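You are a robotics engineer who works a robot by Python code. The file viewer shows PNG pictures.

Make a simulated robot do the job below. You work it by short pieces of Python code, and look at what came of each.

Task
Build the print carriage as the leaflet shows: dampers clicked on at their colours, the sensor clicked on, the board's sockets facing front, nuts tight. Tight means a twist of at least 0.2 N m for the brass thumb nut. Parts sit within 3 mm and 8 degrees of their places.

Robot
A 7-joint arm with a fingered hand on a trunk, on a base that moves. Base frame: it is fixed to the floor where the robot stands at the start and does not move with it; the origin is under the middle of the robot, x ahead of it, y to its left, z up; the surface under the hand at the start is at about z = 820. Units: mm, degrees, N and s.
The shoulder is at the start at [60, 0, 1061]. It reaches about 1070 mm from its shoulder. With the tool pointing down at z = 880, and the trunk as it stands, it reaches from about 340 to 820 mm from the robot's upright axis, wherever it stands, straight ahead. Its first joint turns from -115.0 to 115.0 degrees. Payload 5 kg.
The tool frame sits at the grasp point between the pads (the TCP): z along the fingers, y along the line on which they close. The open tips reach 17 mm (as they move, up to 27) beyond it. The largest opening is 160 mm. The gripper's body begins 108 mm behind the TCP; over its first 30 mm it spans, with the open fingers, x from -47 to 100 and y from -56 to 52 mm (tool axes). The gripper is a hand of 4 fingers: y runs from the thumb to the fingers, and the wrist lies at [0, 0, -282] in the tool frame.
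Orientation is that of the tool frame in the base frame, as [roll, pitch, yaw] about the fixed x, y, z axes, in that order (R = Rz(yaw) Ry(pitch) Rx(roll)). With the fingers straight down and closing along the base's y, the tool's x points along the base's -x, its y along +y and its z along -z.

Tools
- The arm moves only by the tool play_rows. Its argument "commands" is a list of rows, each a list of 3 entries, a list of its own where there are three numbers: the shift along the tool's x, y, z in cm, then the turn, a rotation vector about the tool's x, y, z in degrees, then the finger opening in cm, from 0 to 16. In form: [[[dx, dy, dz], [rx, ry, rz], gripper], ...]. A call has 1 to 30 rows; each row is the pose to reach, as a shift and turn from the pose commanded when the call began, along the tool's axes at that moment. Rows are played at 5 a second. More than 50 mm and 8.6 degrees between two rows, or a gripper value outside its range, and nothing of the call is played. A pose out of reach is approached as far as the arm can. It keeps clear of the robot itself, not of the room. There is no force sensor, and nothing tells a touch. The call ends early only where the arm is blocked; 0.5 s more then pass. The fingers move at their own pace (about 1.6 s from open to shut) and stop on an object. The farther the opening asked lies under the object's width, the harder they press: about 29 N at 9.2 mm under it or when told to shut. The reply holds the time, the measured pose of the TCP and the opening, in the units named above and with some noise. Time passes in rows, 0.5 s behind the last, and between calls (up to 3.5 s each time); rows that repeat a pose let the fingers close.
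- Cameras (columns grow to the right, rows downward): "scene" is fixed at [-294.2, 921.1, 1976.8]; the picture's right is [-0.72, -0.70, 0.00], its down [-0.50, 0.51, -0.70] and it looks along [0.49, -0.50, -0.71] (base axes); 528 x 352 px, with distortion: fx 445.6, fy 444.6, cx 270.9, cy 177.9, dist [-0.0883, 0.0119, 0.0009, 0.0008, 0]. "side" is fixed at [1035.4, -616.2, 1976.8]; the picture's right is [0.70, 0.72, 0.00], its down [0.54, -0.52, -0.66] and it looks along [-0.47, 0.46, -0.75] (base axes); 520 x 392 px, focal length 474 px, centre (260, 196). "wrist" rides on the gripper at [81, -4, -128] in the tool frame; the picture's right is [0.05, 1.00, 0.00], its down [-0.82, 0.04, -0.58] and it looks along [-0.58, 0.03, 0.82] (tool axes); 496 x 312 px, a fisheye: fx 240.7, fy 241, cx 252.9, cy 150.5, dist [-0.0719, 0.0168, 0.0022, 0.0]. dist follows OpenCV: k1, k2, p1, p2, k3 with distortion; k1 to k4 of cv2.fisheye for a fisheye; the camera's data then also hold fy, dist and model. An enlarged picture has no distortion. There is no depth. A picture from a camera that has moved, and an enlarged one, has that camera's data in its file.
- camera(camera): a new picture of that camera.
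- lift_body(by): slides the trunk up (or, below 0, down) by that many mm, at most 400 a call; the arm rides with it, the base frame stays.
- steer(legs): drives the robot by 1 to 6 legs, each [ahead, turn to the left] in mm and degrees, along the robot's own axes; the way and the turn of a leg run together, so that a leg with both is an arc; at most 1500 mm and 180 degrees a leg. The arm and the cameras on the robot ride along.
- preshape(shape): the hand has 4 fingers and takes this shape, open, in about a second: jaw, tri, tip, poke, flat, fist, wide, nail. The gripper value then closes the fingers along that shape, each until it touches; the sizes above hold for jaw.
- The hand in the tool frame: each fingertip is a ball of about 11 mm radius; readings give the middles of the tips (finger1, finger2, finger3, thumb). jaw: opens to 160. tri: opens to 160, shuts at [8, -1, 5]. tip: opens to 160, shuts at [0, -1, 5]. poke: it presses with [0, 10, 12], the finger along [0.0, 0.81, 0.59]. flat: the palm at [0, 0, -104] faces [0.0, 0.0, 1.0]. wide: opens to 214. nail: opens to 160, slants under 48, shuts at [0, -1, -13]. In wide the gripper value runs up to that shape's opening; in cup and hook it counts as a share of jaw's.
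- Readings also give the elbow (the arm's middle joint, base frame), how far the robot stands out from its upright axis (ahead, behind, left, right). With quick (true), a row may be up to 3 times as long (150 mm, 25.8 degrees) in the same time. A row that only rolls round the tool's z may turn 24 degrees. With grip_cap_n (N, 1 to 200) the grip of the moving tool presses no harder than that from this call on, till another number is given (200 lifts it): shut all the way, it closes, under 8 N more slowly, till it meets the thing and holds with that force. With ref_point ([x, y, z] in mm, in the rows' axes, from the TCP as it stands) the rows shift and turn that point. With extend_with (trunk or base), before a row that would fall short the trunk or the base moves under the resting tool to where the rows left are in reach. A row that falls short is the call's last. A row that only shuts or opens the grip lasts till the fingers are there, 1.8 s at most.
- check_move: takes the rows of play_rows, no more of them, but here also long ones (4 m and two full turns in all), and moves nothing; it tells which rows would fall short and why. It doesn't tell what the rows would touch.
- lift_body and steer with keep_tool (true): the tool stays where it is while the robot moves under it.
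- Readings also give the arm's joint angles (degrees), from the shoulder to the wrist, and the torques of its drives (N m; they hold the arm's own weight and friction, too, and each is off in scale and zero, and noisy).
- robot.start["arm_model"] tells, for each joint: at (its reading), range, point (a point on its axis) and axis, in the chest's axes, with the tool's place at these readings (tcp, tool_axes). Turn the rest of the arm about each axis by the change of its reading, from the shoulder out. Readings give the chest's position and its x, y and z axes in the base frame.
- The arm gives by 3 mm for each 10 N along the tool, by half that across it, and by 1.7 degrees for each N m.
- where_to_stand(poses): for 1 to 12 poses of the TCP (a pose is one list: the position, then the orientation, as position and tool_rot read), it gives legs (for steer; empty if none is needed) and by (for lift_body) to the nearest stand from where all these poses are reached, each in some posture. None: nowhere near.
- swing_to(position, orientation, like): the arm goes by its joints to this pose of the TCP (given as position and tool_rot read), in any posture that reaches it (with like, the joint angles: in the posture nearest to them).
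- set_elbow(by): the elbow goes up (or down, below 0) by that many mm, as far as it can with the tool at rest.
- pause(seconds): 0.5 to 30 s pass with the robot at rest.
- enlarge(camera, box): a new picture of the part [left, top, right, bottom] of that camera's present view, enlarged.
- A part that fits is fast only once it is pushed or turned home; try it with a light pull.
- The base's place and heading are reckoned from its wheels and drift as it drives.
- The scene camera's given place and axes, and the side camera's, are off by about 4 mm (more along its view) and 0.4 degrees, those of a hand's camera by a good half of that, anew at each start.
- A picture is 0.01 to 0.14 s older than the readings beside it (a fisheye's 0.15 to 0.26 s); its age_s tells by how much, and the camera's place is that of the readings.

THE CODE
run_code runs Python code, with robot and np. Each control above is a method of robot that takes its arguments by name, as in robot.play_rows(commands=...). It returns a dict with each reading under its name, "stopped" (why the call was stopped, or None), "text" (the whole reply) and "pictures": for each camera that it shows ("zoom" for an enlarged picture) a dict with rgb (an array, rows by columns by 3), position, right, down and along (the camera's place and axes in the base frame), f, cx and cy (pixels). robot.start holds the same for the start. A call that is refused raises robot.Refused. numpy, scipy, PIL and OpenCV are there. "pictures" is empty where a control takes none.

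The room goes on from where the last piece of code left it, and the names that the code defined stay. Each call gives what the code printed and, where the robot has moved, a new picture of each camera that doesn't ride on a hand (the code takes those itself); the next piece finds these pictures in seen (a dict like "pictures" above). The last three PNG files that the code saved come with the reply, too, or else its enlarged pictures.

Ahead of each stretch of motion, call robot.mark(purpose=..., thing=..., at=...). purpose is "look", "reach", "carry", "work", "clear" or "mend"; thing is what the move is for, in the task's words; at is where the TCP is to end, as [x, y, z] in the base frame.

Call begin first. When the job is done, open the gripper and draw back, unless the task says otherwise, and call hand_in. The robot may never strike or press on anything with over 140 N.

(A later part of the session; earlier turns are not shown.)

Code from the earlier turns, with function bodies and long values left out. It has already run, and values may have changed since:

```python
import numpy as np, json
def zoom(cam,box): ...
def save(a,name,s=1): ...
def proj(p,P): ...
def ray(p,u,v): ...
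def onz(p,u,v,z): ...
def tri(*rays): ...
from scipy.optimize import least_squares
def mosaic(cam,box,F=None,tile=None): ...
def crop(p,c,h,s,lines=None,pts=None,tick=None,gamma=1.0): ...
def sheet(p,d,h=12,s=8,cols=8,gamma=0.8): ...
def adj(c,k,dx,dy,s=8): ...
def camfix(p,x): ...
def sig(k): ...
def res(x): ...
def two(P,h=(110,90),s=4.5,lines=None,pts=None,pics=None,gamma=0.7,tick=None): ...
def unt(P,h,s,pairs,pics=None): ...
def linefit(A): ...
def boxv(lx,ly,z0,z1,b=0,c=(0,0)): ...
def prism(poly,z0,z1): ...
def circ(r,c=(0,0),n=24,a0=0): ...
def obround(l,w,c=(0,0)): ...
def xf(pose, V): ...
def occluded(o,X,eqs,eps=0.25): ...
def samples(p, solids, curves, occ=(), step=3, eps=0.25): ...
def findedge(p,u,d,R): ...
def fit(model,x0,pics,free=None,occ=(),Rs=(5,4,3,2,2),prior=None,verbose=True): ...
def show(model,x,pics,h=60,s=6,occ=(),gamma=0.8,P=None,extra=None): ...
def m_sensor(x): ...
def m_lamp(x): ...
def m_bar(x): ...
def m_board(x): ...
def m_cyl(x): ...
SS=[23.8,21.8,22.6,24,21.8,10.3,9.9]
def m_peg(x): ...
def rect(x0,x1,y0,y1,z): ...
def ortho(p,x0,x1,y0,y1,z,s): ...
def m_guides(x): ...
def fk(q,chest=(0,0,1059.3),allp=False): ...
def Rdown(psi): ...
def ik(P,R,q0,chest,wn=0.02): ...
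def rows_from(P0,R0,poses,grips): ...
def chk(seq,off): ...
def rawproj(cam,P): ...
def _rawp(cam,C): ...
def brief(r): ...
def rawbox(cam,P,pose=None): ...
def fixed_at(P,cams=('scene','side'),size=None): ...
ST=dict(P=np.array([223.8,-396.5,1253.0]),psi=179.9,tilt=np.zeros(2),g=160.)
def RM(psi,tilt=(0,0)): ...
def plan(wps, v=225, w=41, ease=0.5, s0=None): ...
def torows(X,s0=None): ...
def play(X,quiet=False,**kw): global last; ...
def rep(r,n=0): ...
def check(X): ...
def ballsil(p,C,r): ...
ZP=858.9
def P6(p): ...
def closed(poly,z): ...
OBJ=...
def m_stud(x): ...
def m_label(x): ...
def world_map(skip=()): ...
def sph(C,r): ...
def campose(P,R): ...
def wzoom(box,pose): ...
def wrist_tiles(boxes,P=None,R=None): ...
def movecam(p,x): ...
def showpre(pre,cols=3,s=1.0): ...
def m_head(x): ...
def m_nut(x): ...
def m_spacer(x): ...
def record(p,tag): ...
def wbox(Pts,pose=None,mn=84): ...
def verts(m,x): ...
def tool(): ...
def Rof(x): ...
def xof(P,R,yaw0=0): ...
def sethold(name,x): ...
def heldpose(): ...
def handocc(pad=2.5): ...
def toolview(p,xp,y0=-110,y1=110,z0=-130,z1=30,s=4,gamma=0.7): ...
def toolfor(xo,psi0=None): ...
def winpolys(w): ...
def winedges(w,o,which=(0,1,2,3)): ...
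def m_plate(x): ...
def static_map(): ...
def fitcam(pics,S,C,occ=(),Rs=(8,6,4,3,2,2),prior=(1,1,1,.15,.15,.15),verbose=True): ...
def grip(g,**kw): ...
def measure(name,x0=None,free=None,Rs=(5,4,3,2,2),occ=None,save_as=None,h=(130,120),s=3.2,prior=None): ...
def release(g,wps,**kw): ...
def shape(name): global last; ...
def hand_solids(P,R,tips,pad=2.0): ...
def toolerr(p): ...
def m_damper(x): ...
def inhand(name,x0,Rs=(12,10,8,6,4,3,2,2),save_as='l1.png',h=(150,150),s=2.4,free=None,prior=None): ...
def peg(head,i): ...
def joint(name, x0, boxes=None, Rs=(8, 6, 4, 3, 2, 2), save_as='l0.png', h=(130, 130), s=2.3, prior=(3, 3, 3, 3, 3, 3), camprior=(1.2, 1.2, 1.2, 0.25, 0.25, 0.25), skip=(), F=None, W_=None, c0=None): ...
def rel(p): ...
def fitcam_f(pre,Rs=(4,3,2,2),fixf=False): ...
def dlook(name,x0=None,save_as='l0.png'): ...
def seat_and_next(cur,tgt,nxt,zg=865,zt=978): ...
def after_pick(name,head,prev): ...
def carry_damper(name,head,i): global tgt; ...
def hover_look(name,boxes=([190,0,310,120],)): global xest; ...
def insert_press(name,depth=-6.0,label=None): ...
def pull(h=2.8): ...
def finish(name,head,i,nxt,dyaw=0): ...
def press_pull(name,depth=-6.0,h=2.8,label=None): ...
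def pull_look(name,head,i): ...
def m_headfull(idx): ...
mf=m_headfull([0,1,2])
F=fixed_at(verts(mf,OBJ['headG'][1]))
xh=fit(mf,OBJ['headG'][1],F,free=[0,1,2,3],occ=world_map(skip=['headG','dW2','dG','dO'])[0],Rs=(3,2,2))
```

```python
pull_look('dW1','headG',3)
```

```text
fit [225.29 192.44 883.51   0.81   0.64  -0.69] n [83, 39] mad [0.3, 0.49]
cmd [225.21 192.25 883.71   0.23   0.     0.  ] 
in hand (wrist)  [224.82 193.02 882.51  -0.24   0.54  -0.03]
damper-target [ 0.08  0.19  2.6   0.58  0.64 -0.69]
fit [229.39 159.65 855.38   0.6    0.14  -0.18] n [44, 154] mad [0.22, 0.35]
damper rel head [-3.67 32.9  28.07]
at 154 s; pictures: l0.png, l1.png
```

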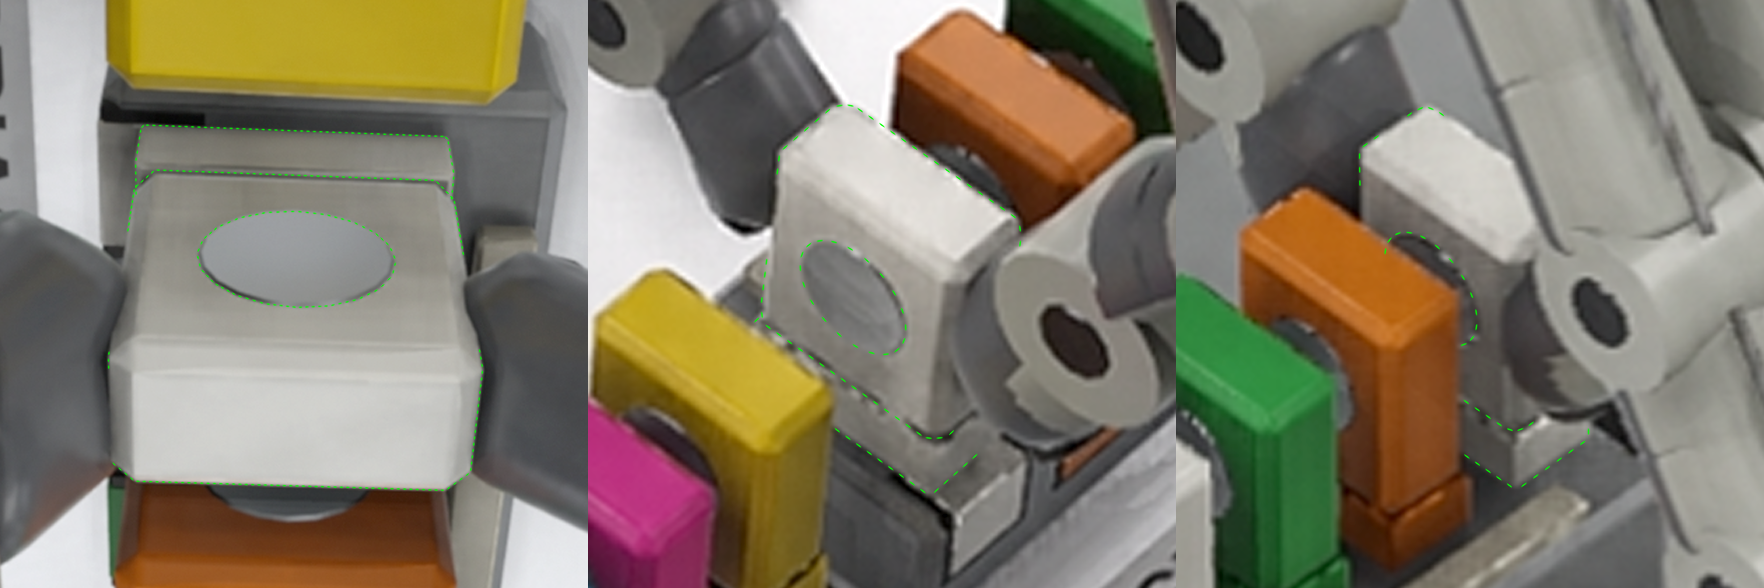

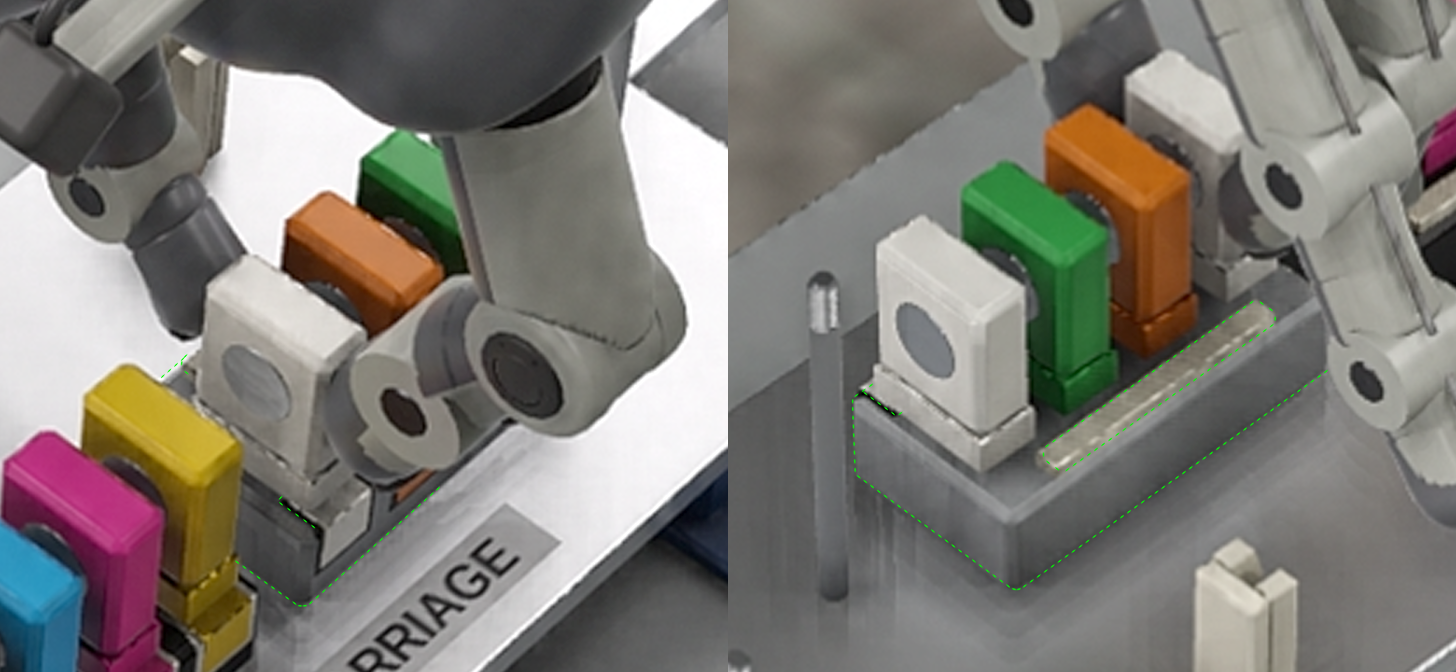

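```python
P,R=tool();Pk=P+R@[0,-45,-45]
F=fixed_at(P+np.array([[x,y,z] for x in(-30,30) for y in(-85,20) for z in(-90,20)])@R.T)
save(two(Pk,(90,90),4.8,pics=F,gamma=0.7,tick=0),'l0.png')
```

```text
at 154 s; pictures: l0.png
```

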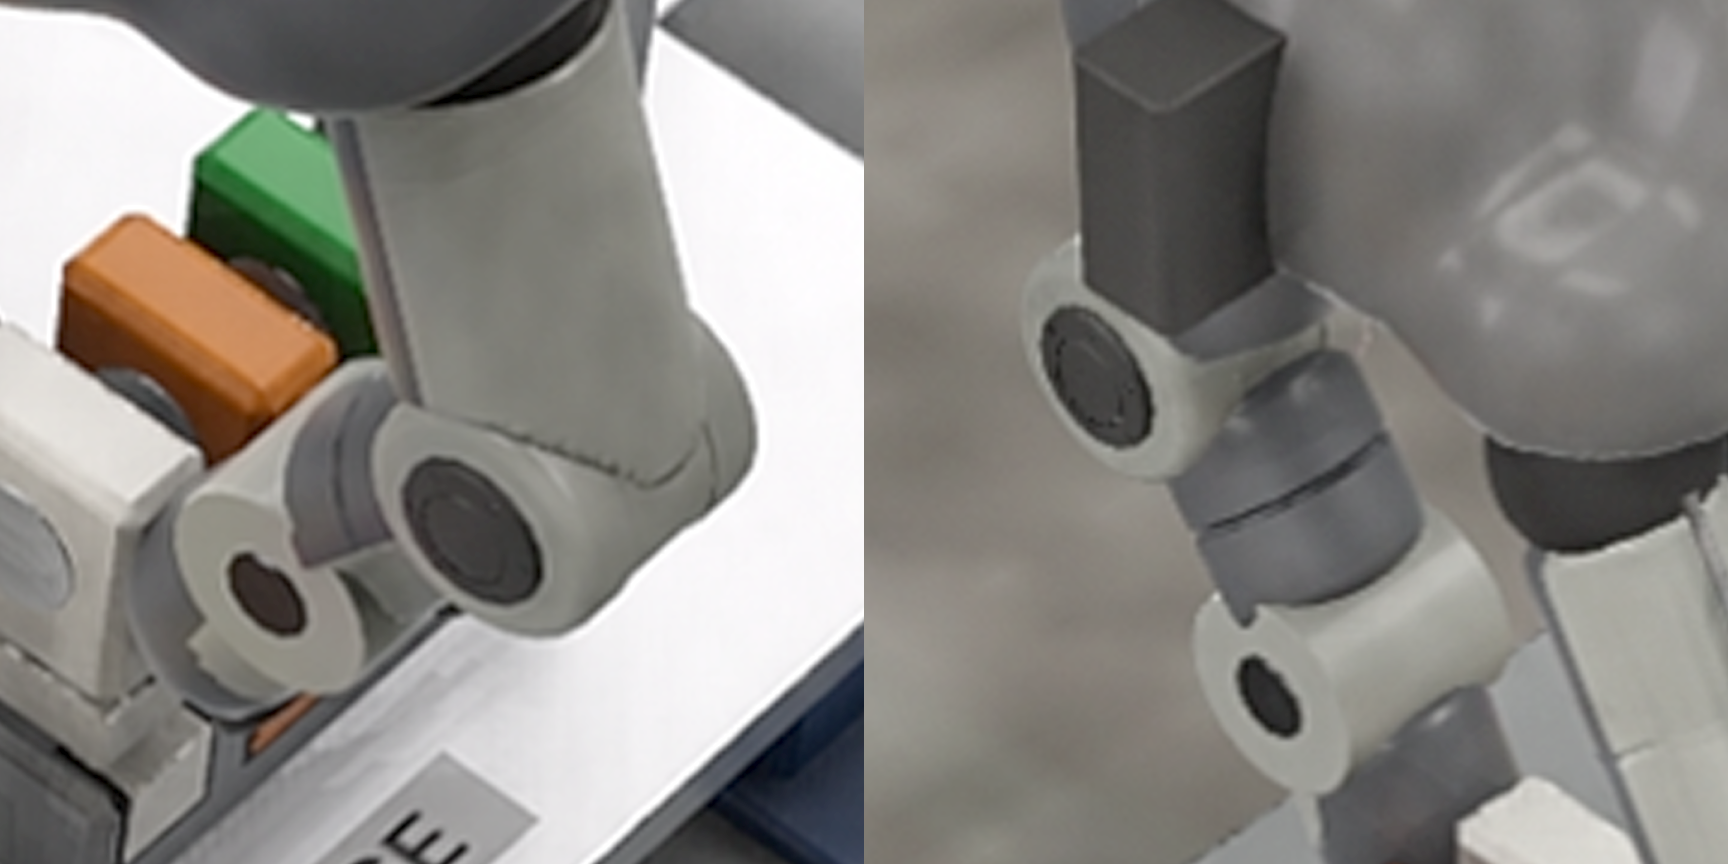

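```python
def joint_from(pairs,h=90,s=4.8):
    uv=[]
    for i,(p,q) in enumerate(zip(F,pairs)):
        c=proj(p,Pk);uv.append(np.array([int(c[0]-h)+(q[0]-i*int(2*h*s))/s,int(c[1]-h)+q[1]/s]))
    r=lambda v:np.r_[proj(F[0],P+R@[v[2],v[0],v[1]])-uv[0],proj(F[1],P+R@[-v[2],v[0],v[1]])-uv[1]]
    s_=least_squares(r,[-50,-50,15]);print('y,z,halfwidth',s_.x.round(1),s_.fun.round(1))
joint_from([(473,530),(1096,377)]);joint_from([(267,594),(1270,696)])
```

```text
y,z,halfwidth [-60.4 -54.2  14.8] [-1.3  2.1  1.6 -2.1]
y,z,halfwidth [-36.  -20.3  12.7] [-1.   1.5  1.2 -1.5]
at 154 s; pictures: none, as the robot has not moved
```

```python
t=finish('dW1','headG',3,None,0.35)
def grasp_pose(xo,mid,Rrel,tipmid=(0,-1.2,5),psi0=None):
    Ro=Rof(P6(xo));R=Ro@Rrel;P=np.array(xo[:3])+Ro@np.array(mid,float)-R@np.array(tipmid,float)
    y=xof(P,R@np.diag([1,-1,-1.]),psi0);return dict(P=P,psi=y[3],tilt=y[4:6])
gs=grasp_pose(OBJ['sensor'][1],(0,-2.5,16),RM(90,(15,0)),psi0=148);gs['P']=gs['P']-[0.3,0.6,0.4];print(gs)
Xa=plan([dict(toolfor(t),v=20)],ease=0.2);s0=dict(P=Xa[-1,:3],psi=Xa[-1,3],tilt=Xa[-1,4:6],g=39.);P=s0['P'];G=gs['P']
Xc=plan([dict(P=[P[0],P[1],980],r=35,v=170),dict(P=[315,30,985],psi=118,tilt=gs['tilt']*0.5,r=60),dict(gs,P=[G[0],G[1],950],g=40,r=45),dict(gs,g=36,v=110)],s0=s0)
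X=np.vstack([Xa,np.r_[Xa[-1,:6],39],Xc]);n=len(Xa)+4
if check(X):
    robot.mark(purpose='clear',thing='white damper',at=[round(v) for v in X[n-1,:3]]);play(X[:n],quiet=True)
    robot.mark(purpose='reach',thing='sensor',at=[round(v) for v in G]);play(X[n:])
```

```text
{'P': array([ 307.35045817, -161.61434455,  850.12962913]), 'psi': np.float64(147.81931427571095), 'tilt': array([ 7.98886494, 12.69559124])}
20 every row is in reach
rows 14 t 159.5 cmd [ 307.4 -161.6  850.1] psi 147.8 g 36.0 | read-cmd [0.  0.4 1. ] rot [-0.06  0.27 -0.17] grip 35.6
  tips [[30.3, 124.9, -15.0], [0.4, 29.0, 7.0], [-30.1, 118.9, -9.5], [0.6, -32.2, 4.6]] 
  q [64.9, 45.5, 48.4, 116.9, -55.0, 62.1, -66.8] tau [0.01, -20.79, 6.65, -4.91, 0.24, 0.27, -0.12] cz 1146.8
at 159 s; pictures: scene, side
```

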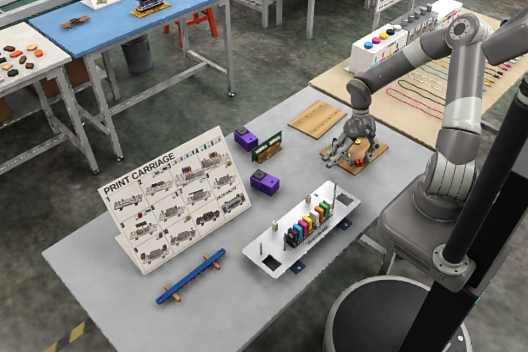

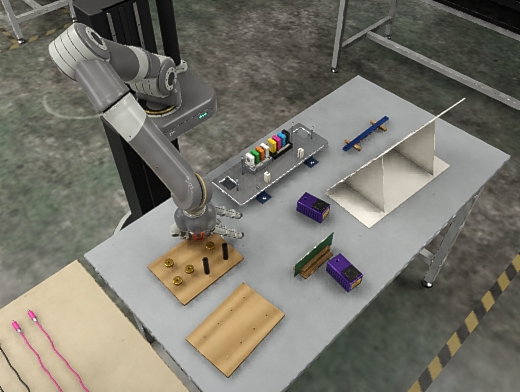

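```python
mf=m_headfull([0,1,2,3])
for h,ds in(('headG',['dW2','dG','dO','dW1']),('headB',['dY','dM','dC','dK'])):
    F=fixed_at(verts(mf,OBJ[h][1]))
    xh=fit(mf,OBJ[h][1],F,occ=world_map(skip=[h]+ds)[0]+handocc(),Rs=(4,3,2,2));OBJ[h]=(m_head,xh)
    for i,k in enumerate(ds): OBJ[k]=(m_damper,peg(h,i))
    if h=='headG': save(show(mf,xh,F,(130,130),2.6,occ=world_map(skip=[h]+ds)[0]),'l0.png')
xw,W_=inhand('sensor',OBJ['sensor'][1]-[.3,.6,.4,0,0,0],free=[0,1,3],h=(200,160),s=2,Rs=(16,12,10,8,6,4,3,2,2))
x=measure('sensor',save_as='l2.png',h=(100,90),s=4,free=[0,1,3])
```

```text
fit [229.75 159.29 852.98  -0.04   0.04  -0.85] n [433, 523] mad [0.3, 0.31]
fit [229.64 259.19 853.19  -0.02  -0.18  -0.64] n [494, 453] mad [0.37, 0.45]
fit [ 303.94 -160.03  829.3    57.62    0.      0.  ] n [317] mad [0.17]
fit [ 303.4  -159.84  829.7    57.65    0.      0.  ] n [88, 61] mad [0.39, 0.22]
at 159 s; pictures: l0.png, l1.png, l2.png
```

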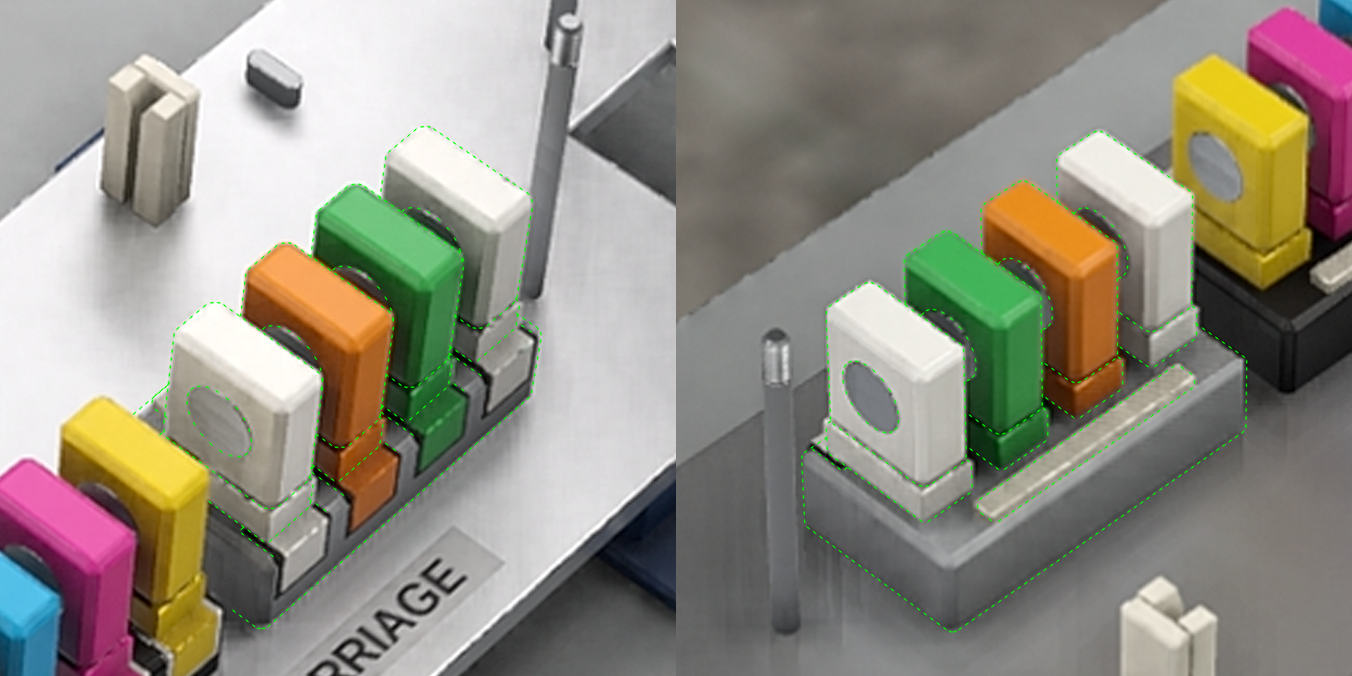

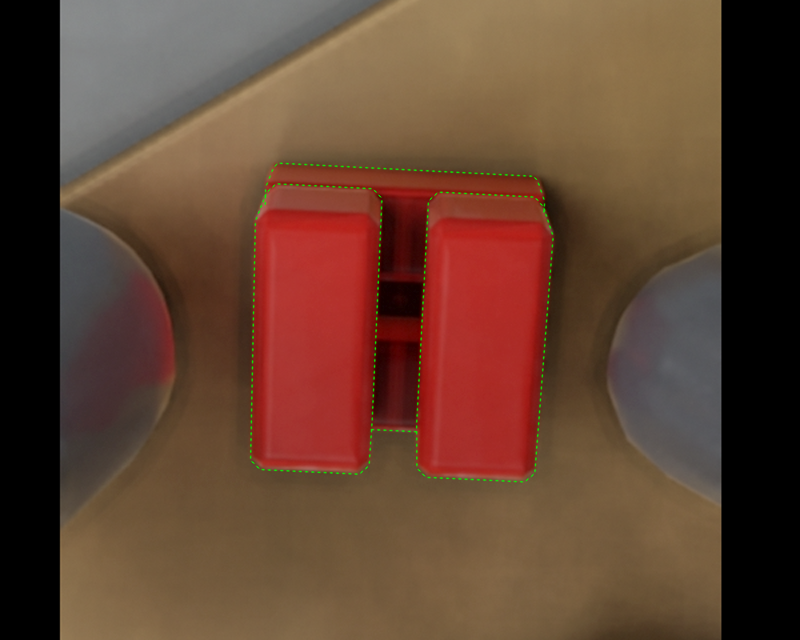

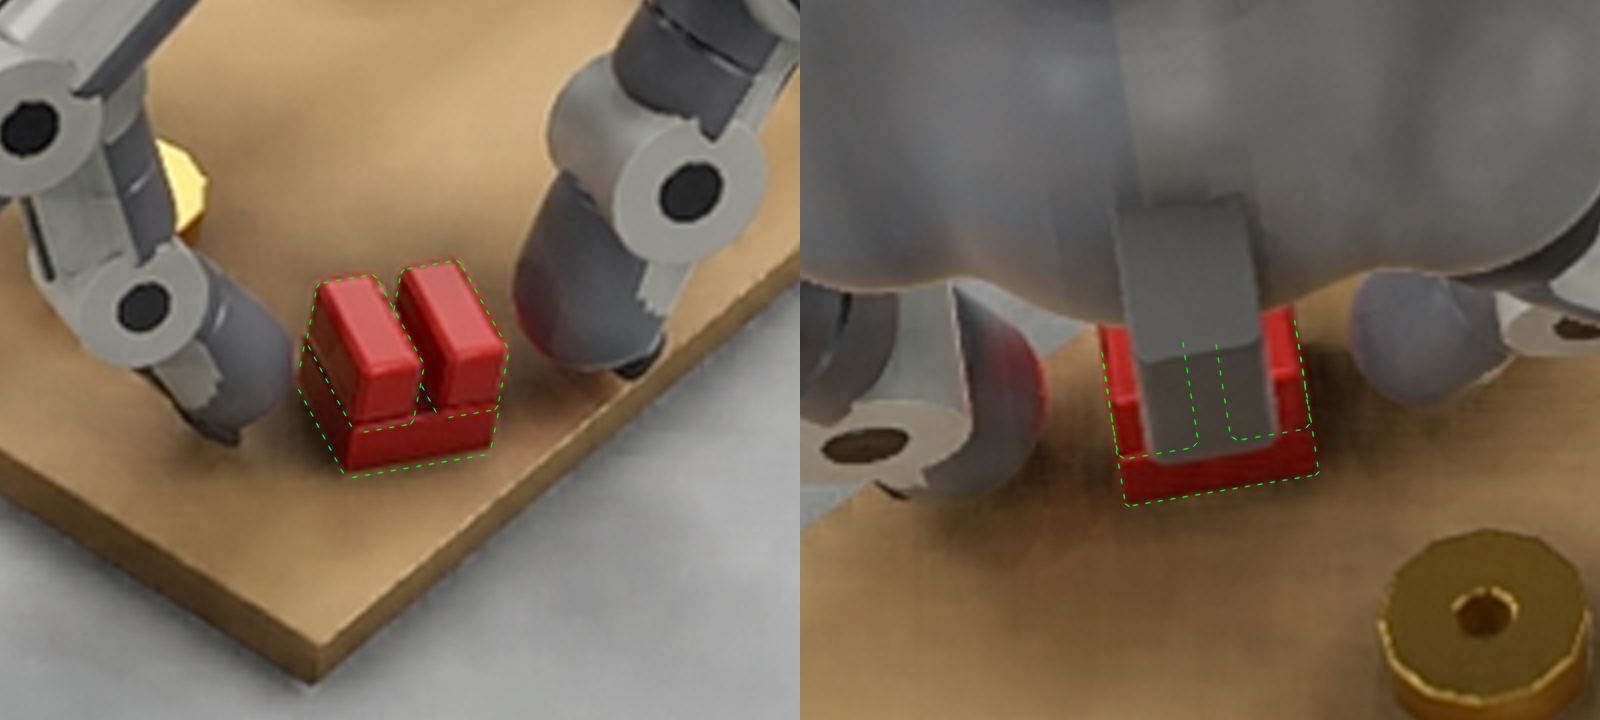

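```python
OBJ['headG']=(m_head,P6([229.3,159.3,852.9,0]));OBJ['headB']=(m_head,P6([229.2,259.2,852.9,0]))
for h,ds in(('headG',['dW2','dG','dO','dW1']),('headB',['dY','dM','dC','dK'])):
    for i,k in enumerate(ds): OBJ[k]=(m_damper,peg(h,i))
xs_=fit(m_sensor,np.r_[xw,SS],W_,free=[0,1,3,6,7,9,10,12],Rs=(3,2,2))
r=grip(13)
```

```text
fit [ 303.92 -160.02  829.3    57.66    0.      0.     23.83   21.58   22.6    24.3    21.76   10.3     9.9 ] n [319] mad [0.11]
rows 1 t 160.8 cmd [ 307.4 -161.6  850.1] psi 147.8 g 13.0 | read-cmd [0.  0.5 0.7] rot [-0.11  0.19 -0.17] grip 20.0
  tips [[30.0, 107.7, -1.9], [0.5, 18.7, 5.8], [-30.3, 110.0, -3.1], [-0.1, -22.3, 2.9]] 
  q [64.9, 45.5, 48.4, 117.0, -55.0, 62.1, -66.8] tau [0.11, -21.43, 6.72, -5.15, 0.29, 0.37, -0.12] cz 1146.8
at 161 s; pictures: scene, side
```

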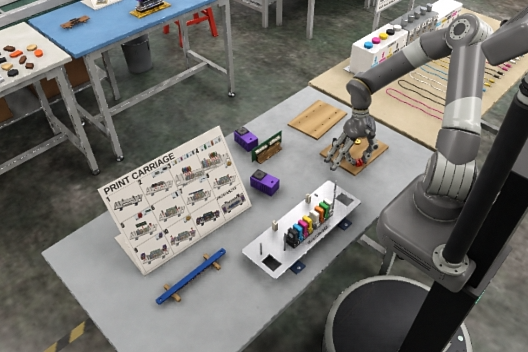

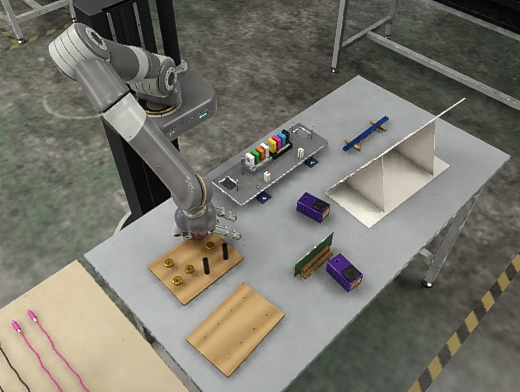

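```python
xw2,W_=inhand('sensor',xw+[0,0,1.2,0,0,0],h=(150,150),s=2.4,Rs=(14,12,10,8,6,4,3,2,2),prior=(3,3,0.3,2,1,1))
x=measure('sensor',xw2,save_as='l2.png',h=(100,90),s=4,prior=(2,2,1,1,1,1))
```

```text
fit [ 304.16 -161.11  830.38   58.11   -2.01   -0.4 ] n [260] mad [0.2]
fit [ 303.91 -161.3   831.55   58.17   -3.56   -1.25] n [62, 33] mad [0.27, 0.21]
at 161 s; pictures: l1.png, l2.png
```

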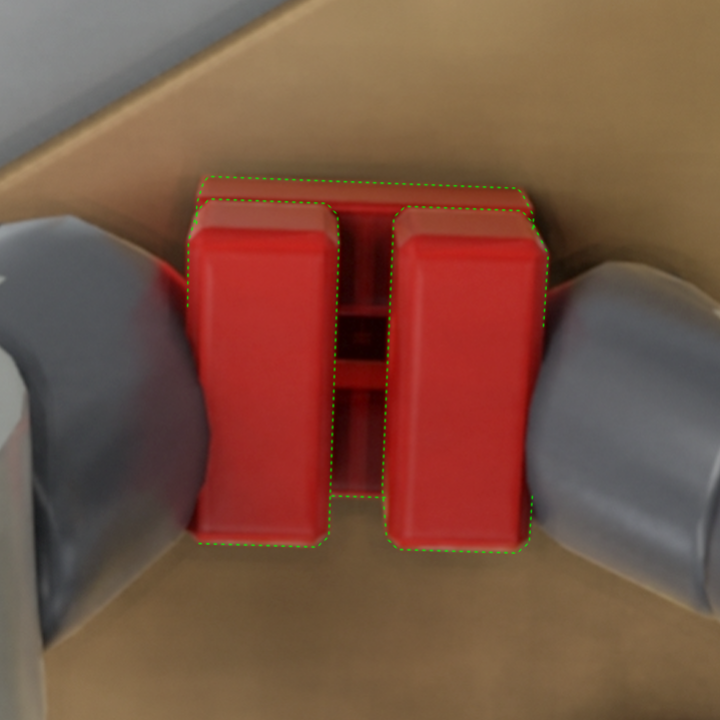

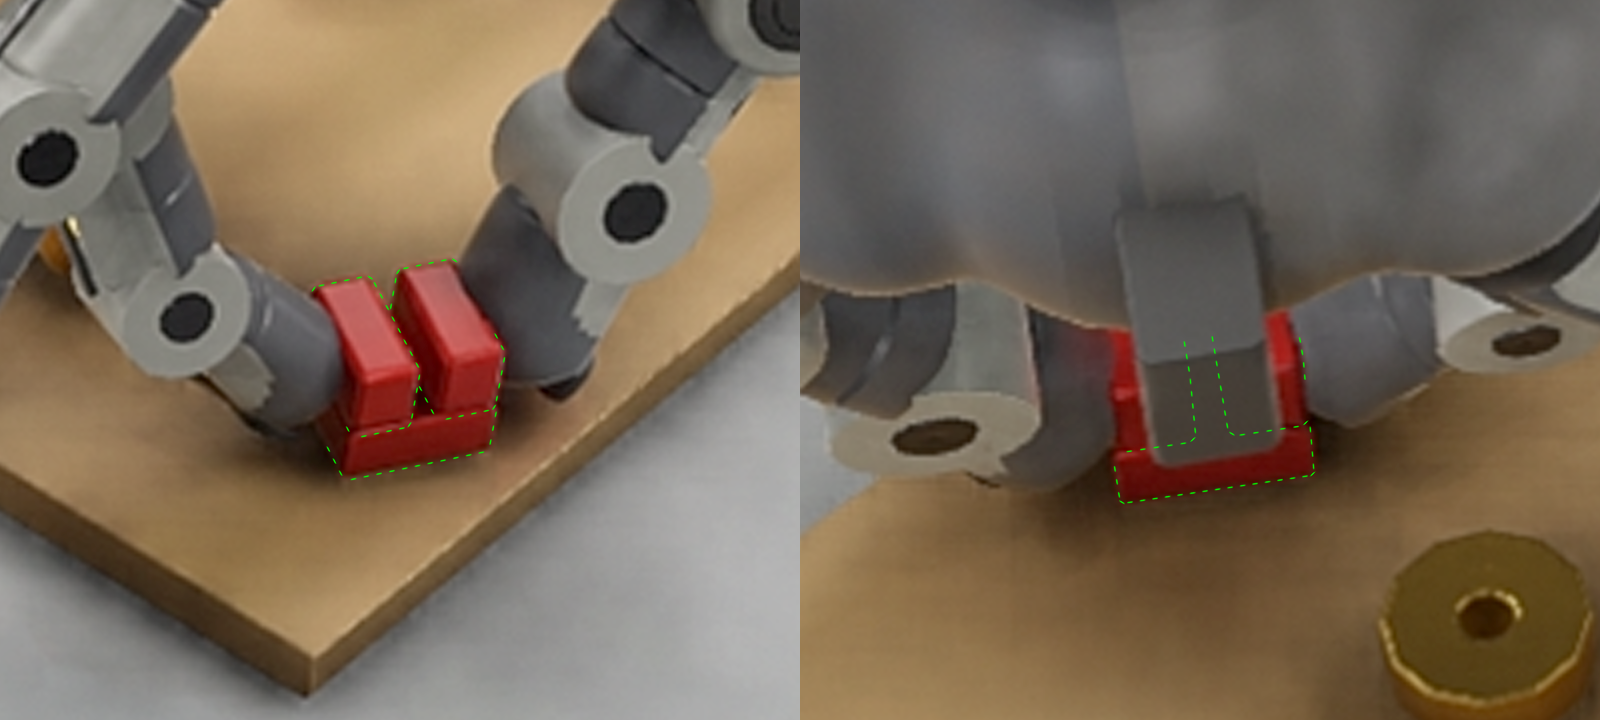

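```python
xw2[4:]=[-2.4,-0.7];xw2[2]=830.7;sethold('sensor',xw2)
tgt=P6([301.5,87.4,ZP,0]);goal=toolfor(tgt+[0,0,10,0,0,0]-[0,0.3,0.8,0,0,0],psi0=90);print(goal)
P=ST['P'];G=goal['P']
X=plan([dict(P=[P[0],P[1],950],r=45,v=190),dict(goal,P=[G[0]+14,G[1]-45,958],r=25),dict(goal,P=[G[0],G[1],950],r=16,v=170),dict(goal,v=100)])
if check(X):
    robot.mark(purpose='carry',thing='sensor',at=[round(v) for v in G-[0,0,10]]);play(X)
```

```text
{'P': array([302.18981618,  83.48990992, 887.45083199]), 'psi': np.float64(89.92415396669838), 'tilt': array([16.86419432, -1.7047133 ])}
16 every row is in reach
rows 16 t 164.3 cmd [302.2  83.5 887.5] psi 89.9 g 13.0 | read-cmd [0.  0.1 0.7] rot [0.24 0.22 0.09] grip 19.9
  tips [[30.1, 95.9, 3.9], [0.5, 18.7, 5.8], [-29.0, 95.1, 3.6], [-0.1, -22.3, 2.9]] 
  q [46.5, 27.6, 50.8, 137.6, -17.1, 26.2, 3.6] tau [0.14, -14.48, 4.08, -5.41, 0.18, -0.28, -0.1] cz 1147.6
at 164 s; pictures: scene, side
```

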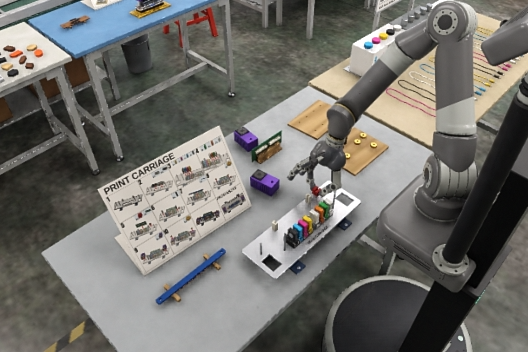

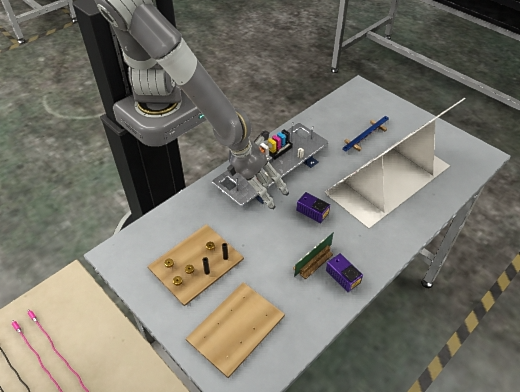

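```python
OFF=np.array([0,0.3,0.8,0,0,0])
hover_look('sensor',boxes=([190,0,310,120],[100,40,220,160]))
P,R=tool();Pk=np.array([240,85,925.]);F=fixed_at(Pk+boxv(80,60,-30,30))
save(two(Pk,(110,100),3.6,pics=F,gamma=0.7,tick=0),'l1.png')
```

```text
joint [300.67  86.69 867.69  -0.09  -0.11   1.18] cam [ 2.81 -0.14  0.27 -0.06  1.22 -0.19] n [209, 68, 112, 225, 646] mad [0.15, 0.38, 0.16, 0.23, 0.42]
fit [301.68  86.12 867.67   0.26  -0.41  -1.19] n [70] mad [0.46]
cmd err [ 0.  -0.3  9.2  0.   0.   0. ] 
joint err [-0.83 -0.71  8.79 -0.09 -0.11  1.18] 
fixed err [ 0.18 -1.28  8.77  0.26 -0.41 -1.19]
at 164 s; pictures: l0.png, l1.png
```

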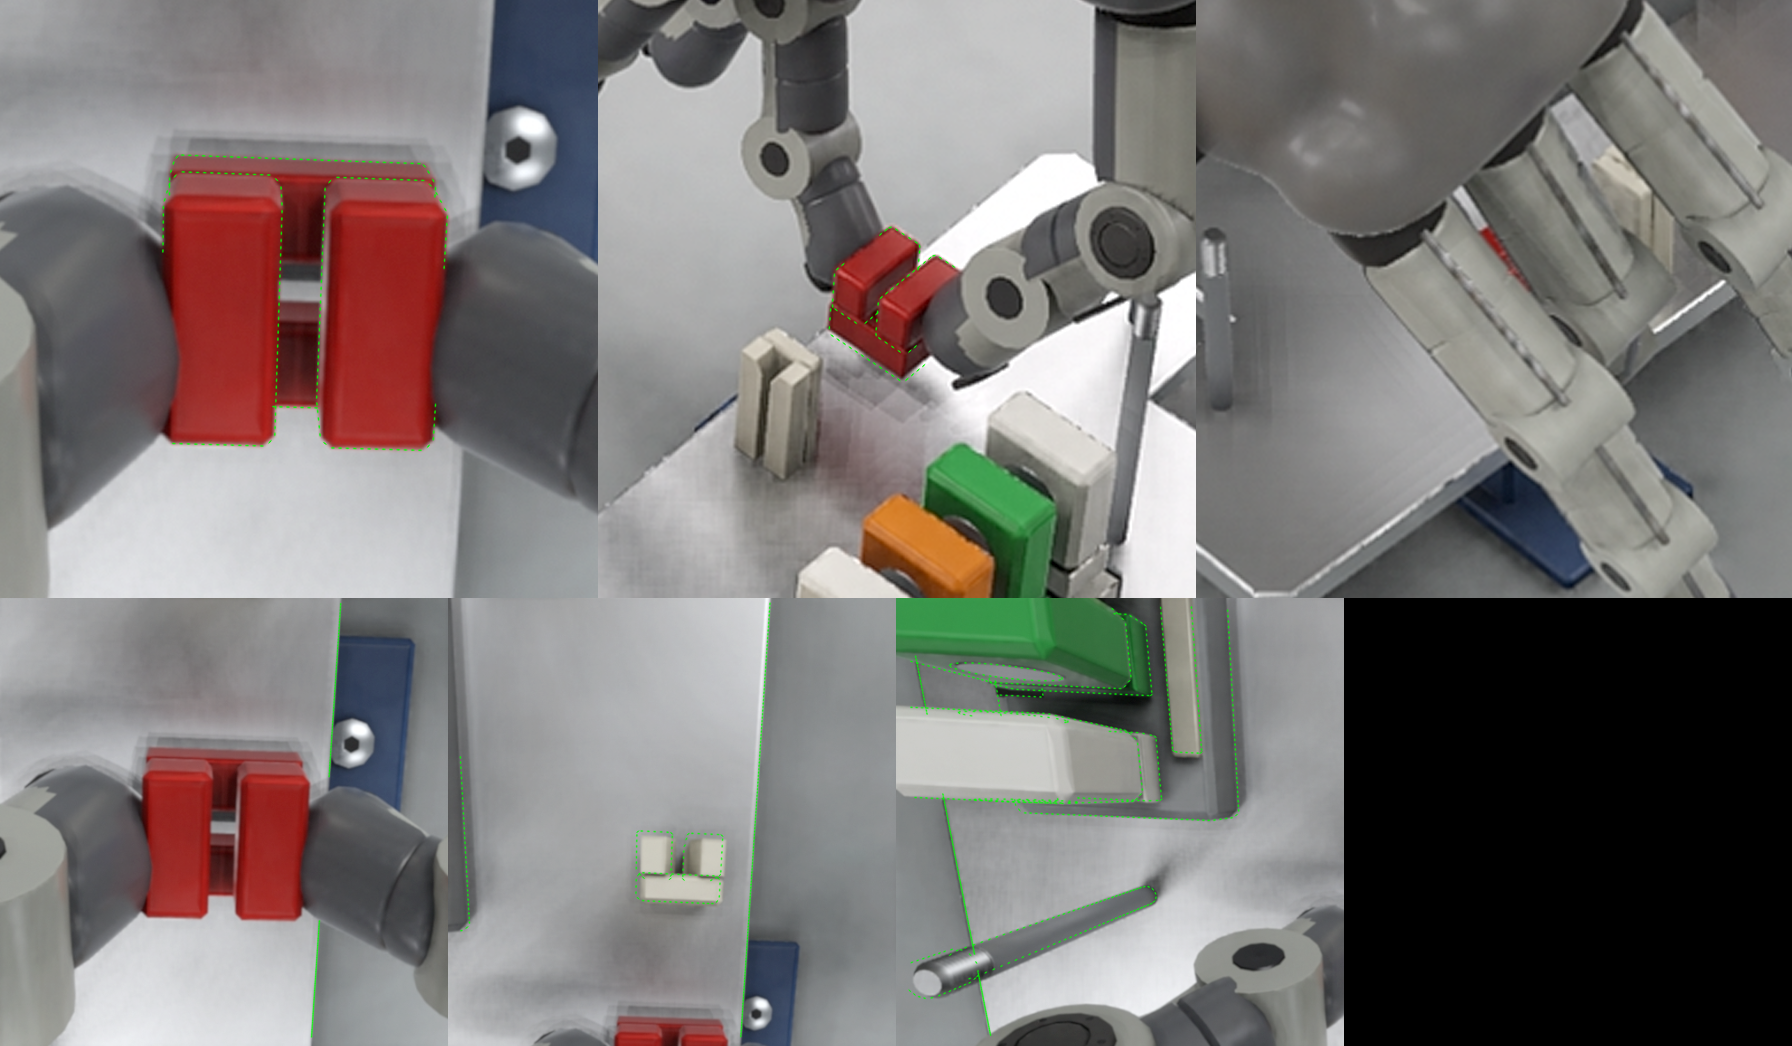

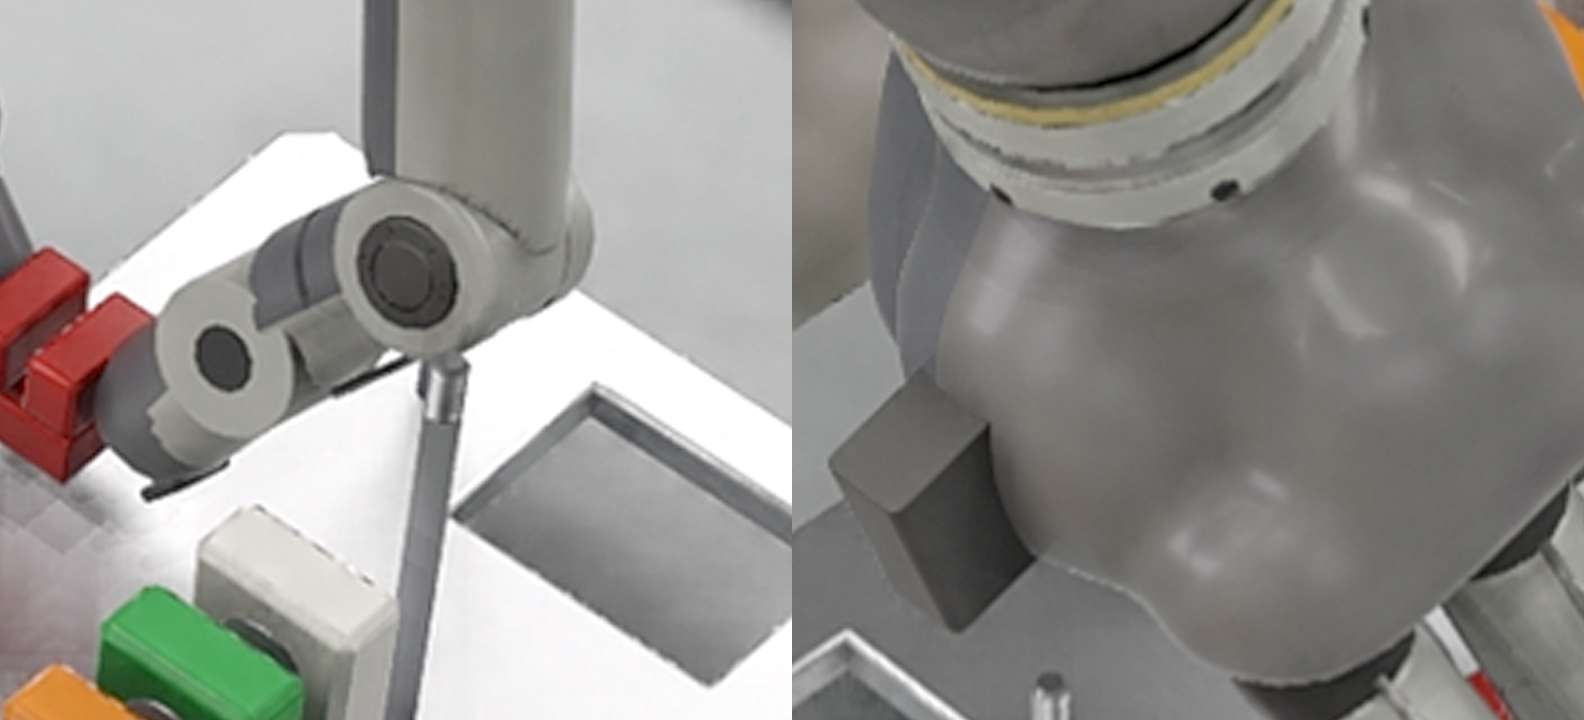

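```python
x0=heldpose()+OFF
xj,c,Wc,F=joint('sensor',x0,boxes=[[190,0,310,120],[100,40,220,160],[200,190,310,300]],camprior=(0.8,0.8,0.8,.04,.04,.04),prior=(2,2,1,1,1,1),Rs=(5,4,3,2,2))
print((xj-tgt).round(2))
S_,C_=m_sensor(xj);cc=proj(F[0],np.vstack(S_).mean(0))
pg=m_peg([301.5,87.4,ZP,0,0,0,14,5,7])[0][0];top=np.vstack([pg[8:],pg[8:9]])
save(np.hstack([crop(Wc[0],proj(Wc[0],xj[:3]+[0,0,5]),110,4,lines=[proj(Wc[0],top),(proj(Wc[0],xf(xj,closed(obround(14,5),0))),(0,255,0))],tick=0),crop(F[0],cc,55,8,tick=0,gamma=.7,lines=[proj(F[0],top)])]),'l1.png')
o,d=ray(F[0],int(cc[0]-130)+(955-598)/2.3,int(cc[1]-130)+385/2.3)
for yy in(88,92,95): print(o+d*(yy-o[1])/d[1])
```

```text
joint [300.61  86.47 867.88  -0.08  -0.42   0.9 ] cam [ 1.98  0.76  0.35 -0.44  0.95 -0.2 ] n [211, 69, 112, 233, 641, 160] mad [0.15, 0.43, 0.19, 0.31, 0.53, 0.49]
[-0.89 -0.93  8.98 -0.08 -0.42  0.9 ]
[280.11228976  88.         866.44311302]
[277.33817042  92.         871.7893872 ]
[275.25758092  95.         875.79909283]
at 164 s; pictures: l0.png, l1.png
```

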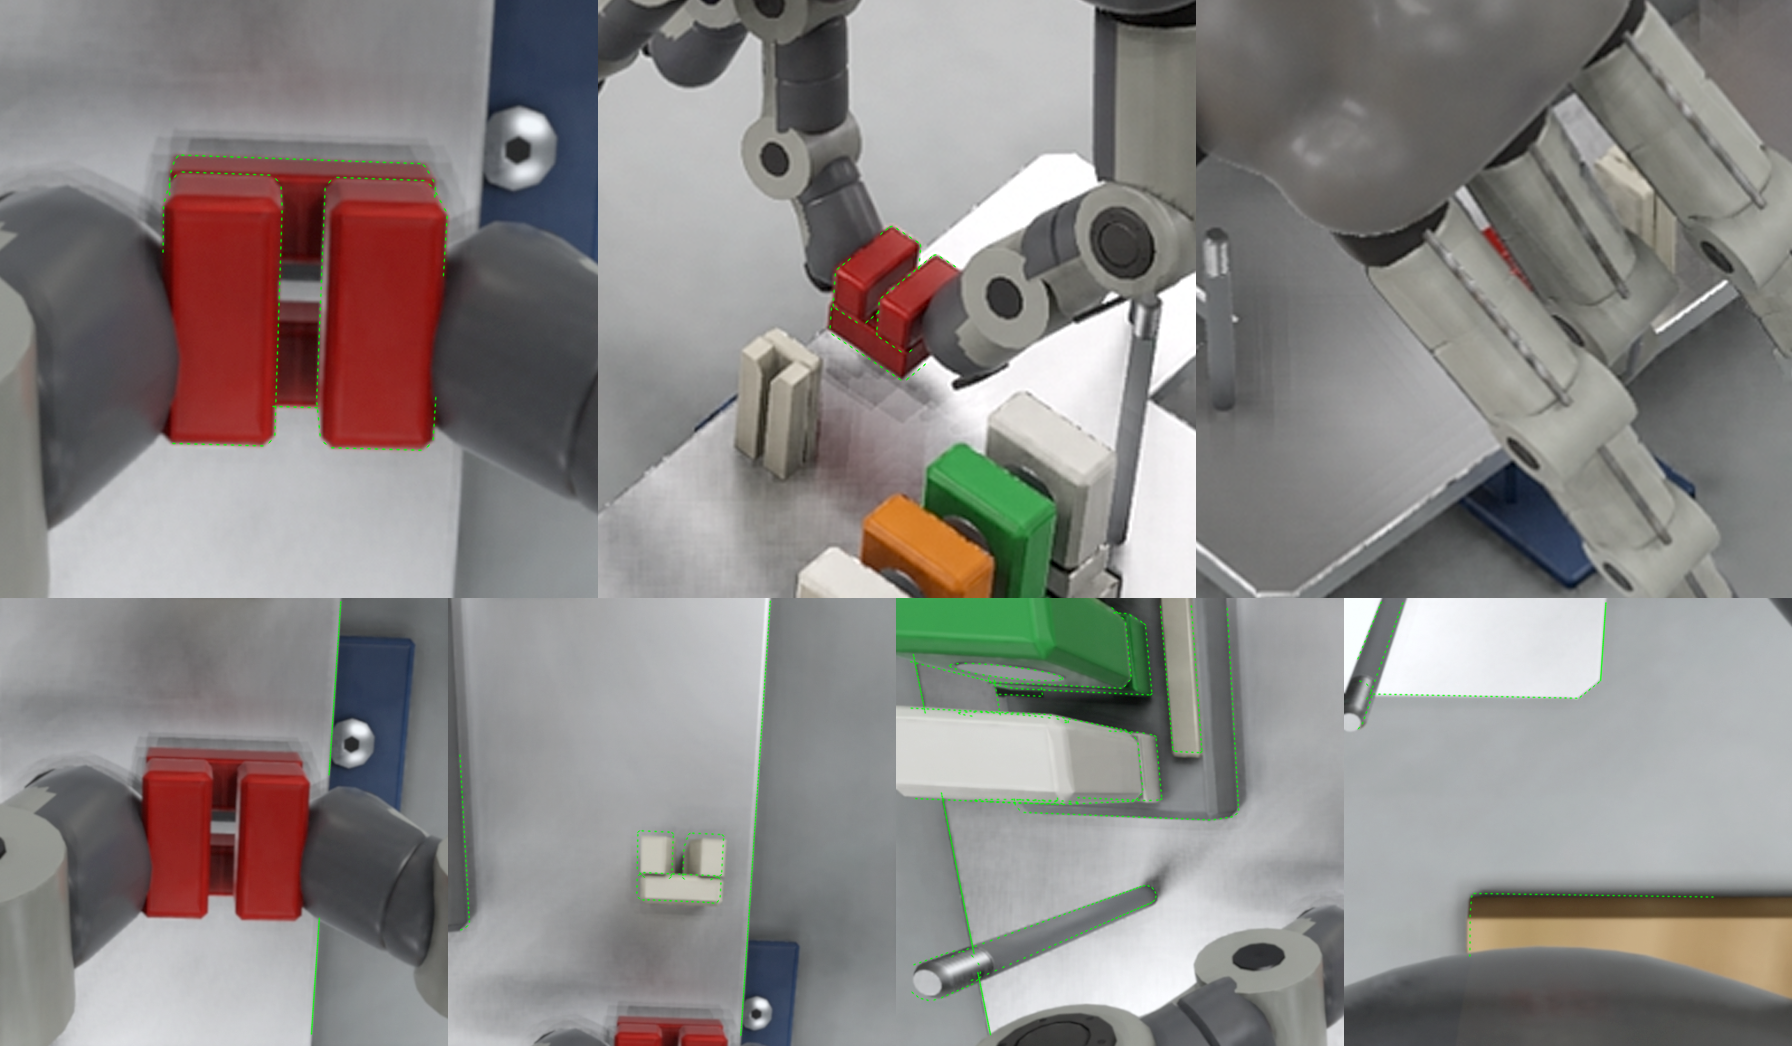

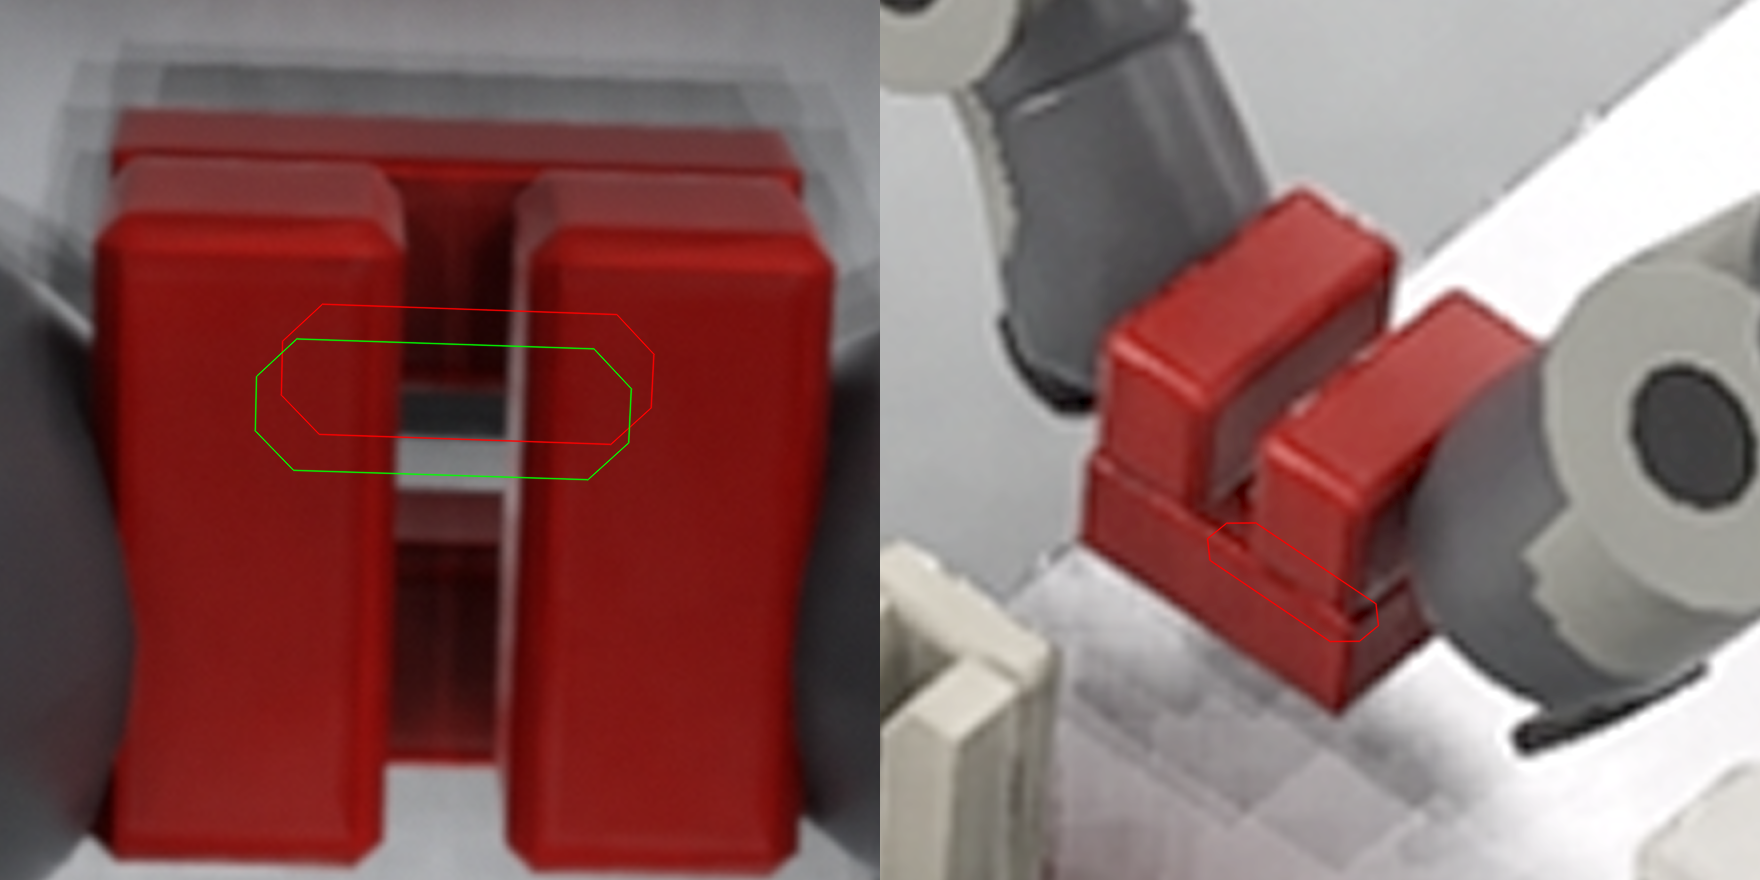

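```python
xest=P6([300.72,86.5,867.8,0,-0.2,0.0])
press_pull('sensor',depth=-6.0,h=2.2,label='sensor')
```

```text
6 every row is in reach
rows 6 t 165.8 cmd [303.   84.3 872.5] psi 89.9 g 13.0 | read-cmd [-0.6  0.5  5.2] rot [-0.06  0.32  0.02] grip 20.8
  tips [[30.8, 94.3, 3.9], [0.5, 18.8, 5.3], [-29.0, 95.1, 3.6], [0.1, -21.2, 2.6]] 
  q [43.9, 29.1, 48.2, 137.3, -18.1, 24.8, 5.0] tau [-0.77, -12.28, 2.42, -4.77, -0.19, -0.83, -0.17] cz 1146.5
rows 4 t 167.0 cmd [303.   84.3 880.7] psi 89.9 g 13.0 | read-cmd [0.3 0.5 0.9] rot [-0.06  0.13  0.06] grip 20.5
  tips [[29.9, 92.7, 5.4], [0.5, 18.8, 5.3], [-29.0, 95.1, 3.6], [-1.2, -22.1, 3.3]] 
  q [44.8, 28.4, 49.2, 137.6, -17.6, 25.0, 4.5] tau [0.54, -14.44, 4.45, -5.83, 0.3, -0.31, -0.17] cz 1146.2
at 167 s; pictures: scene, side
```

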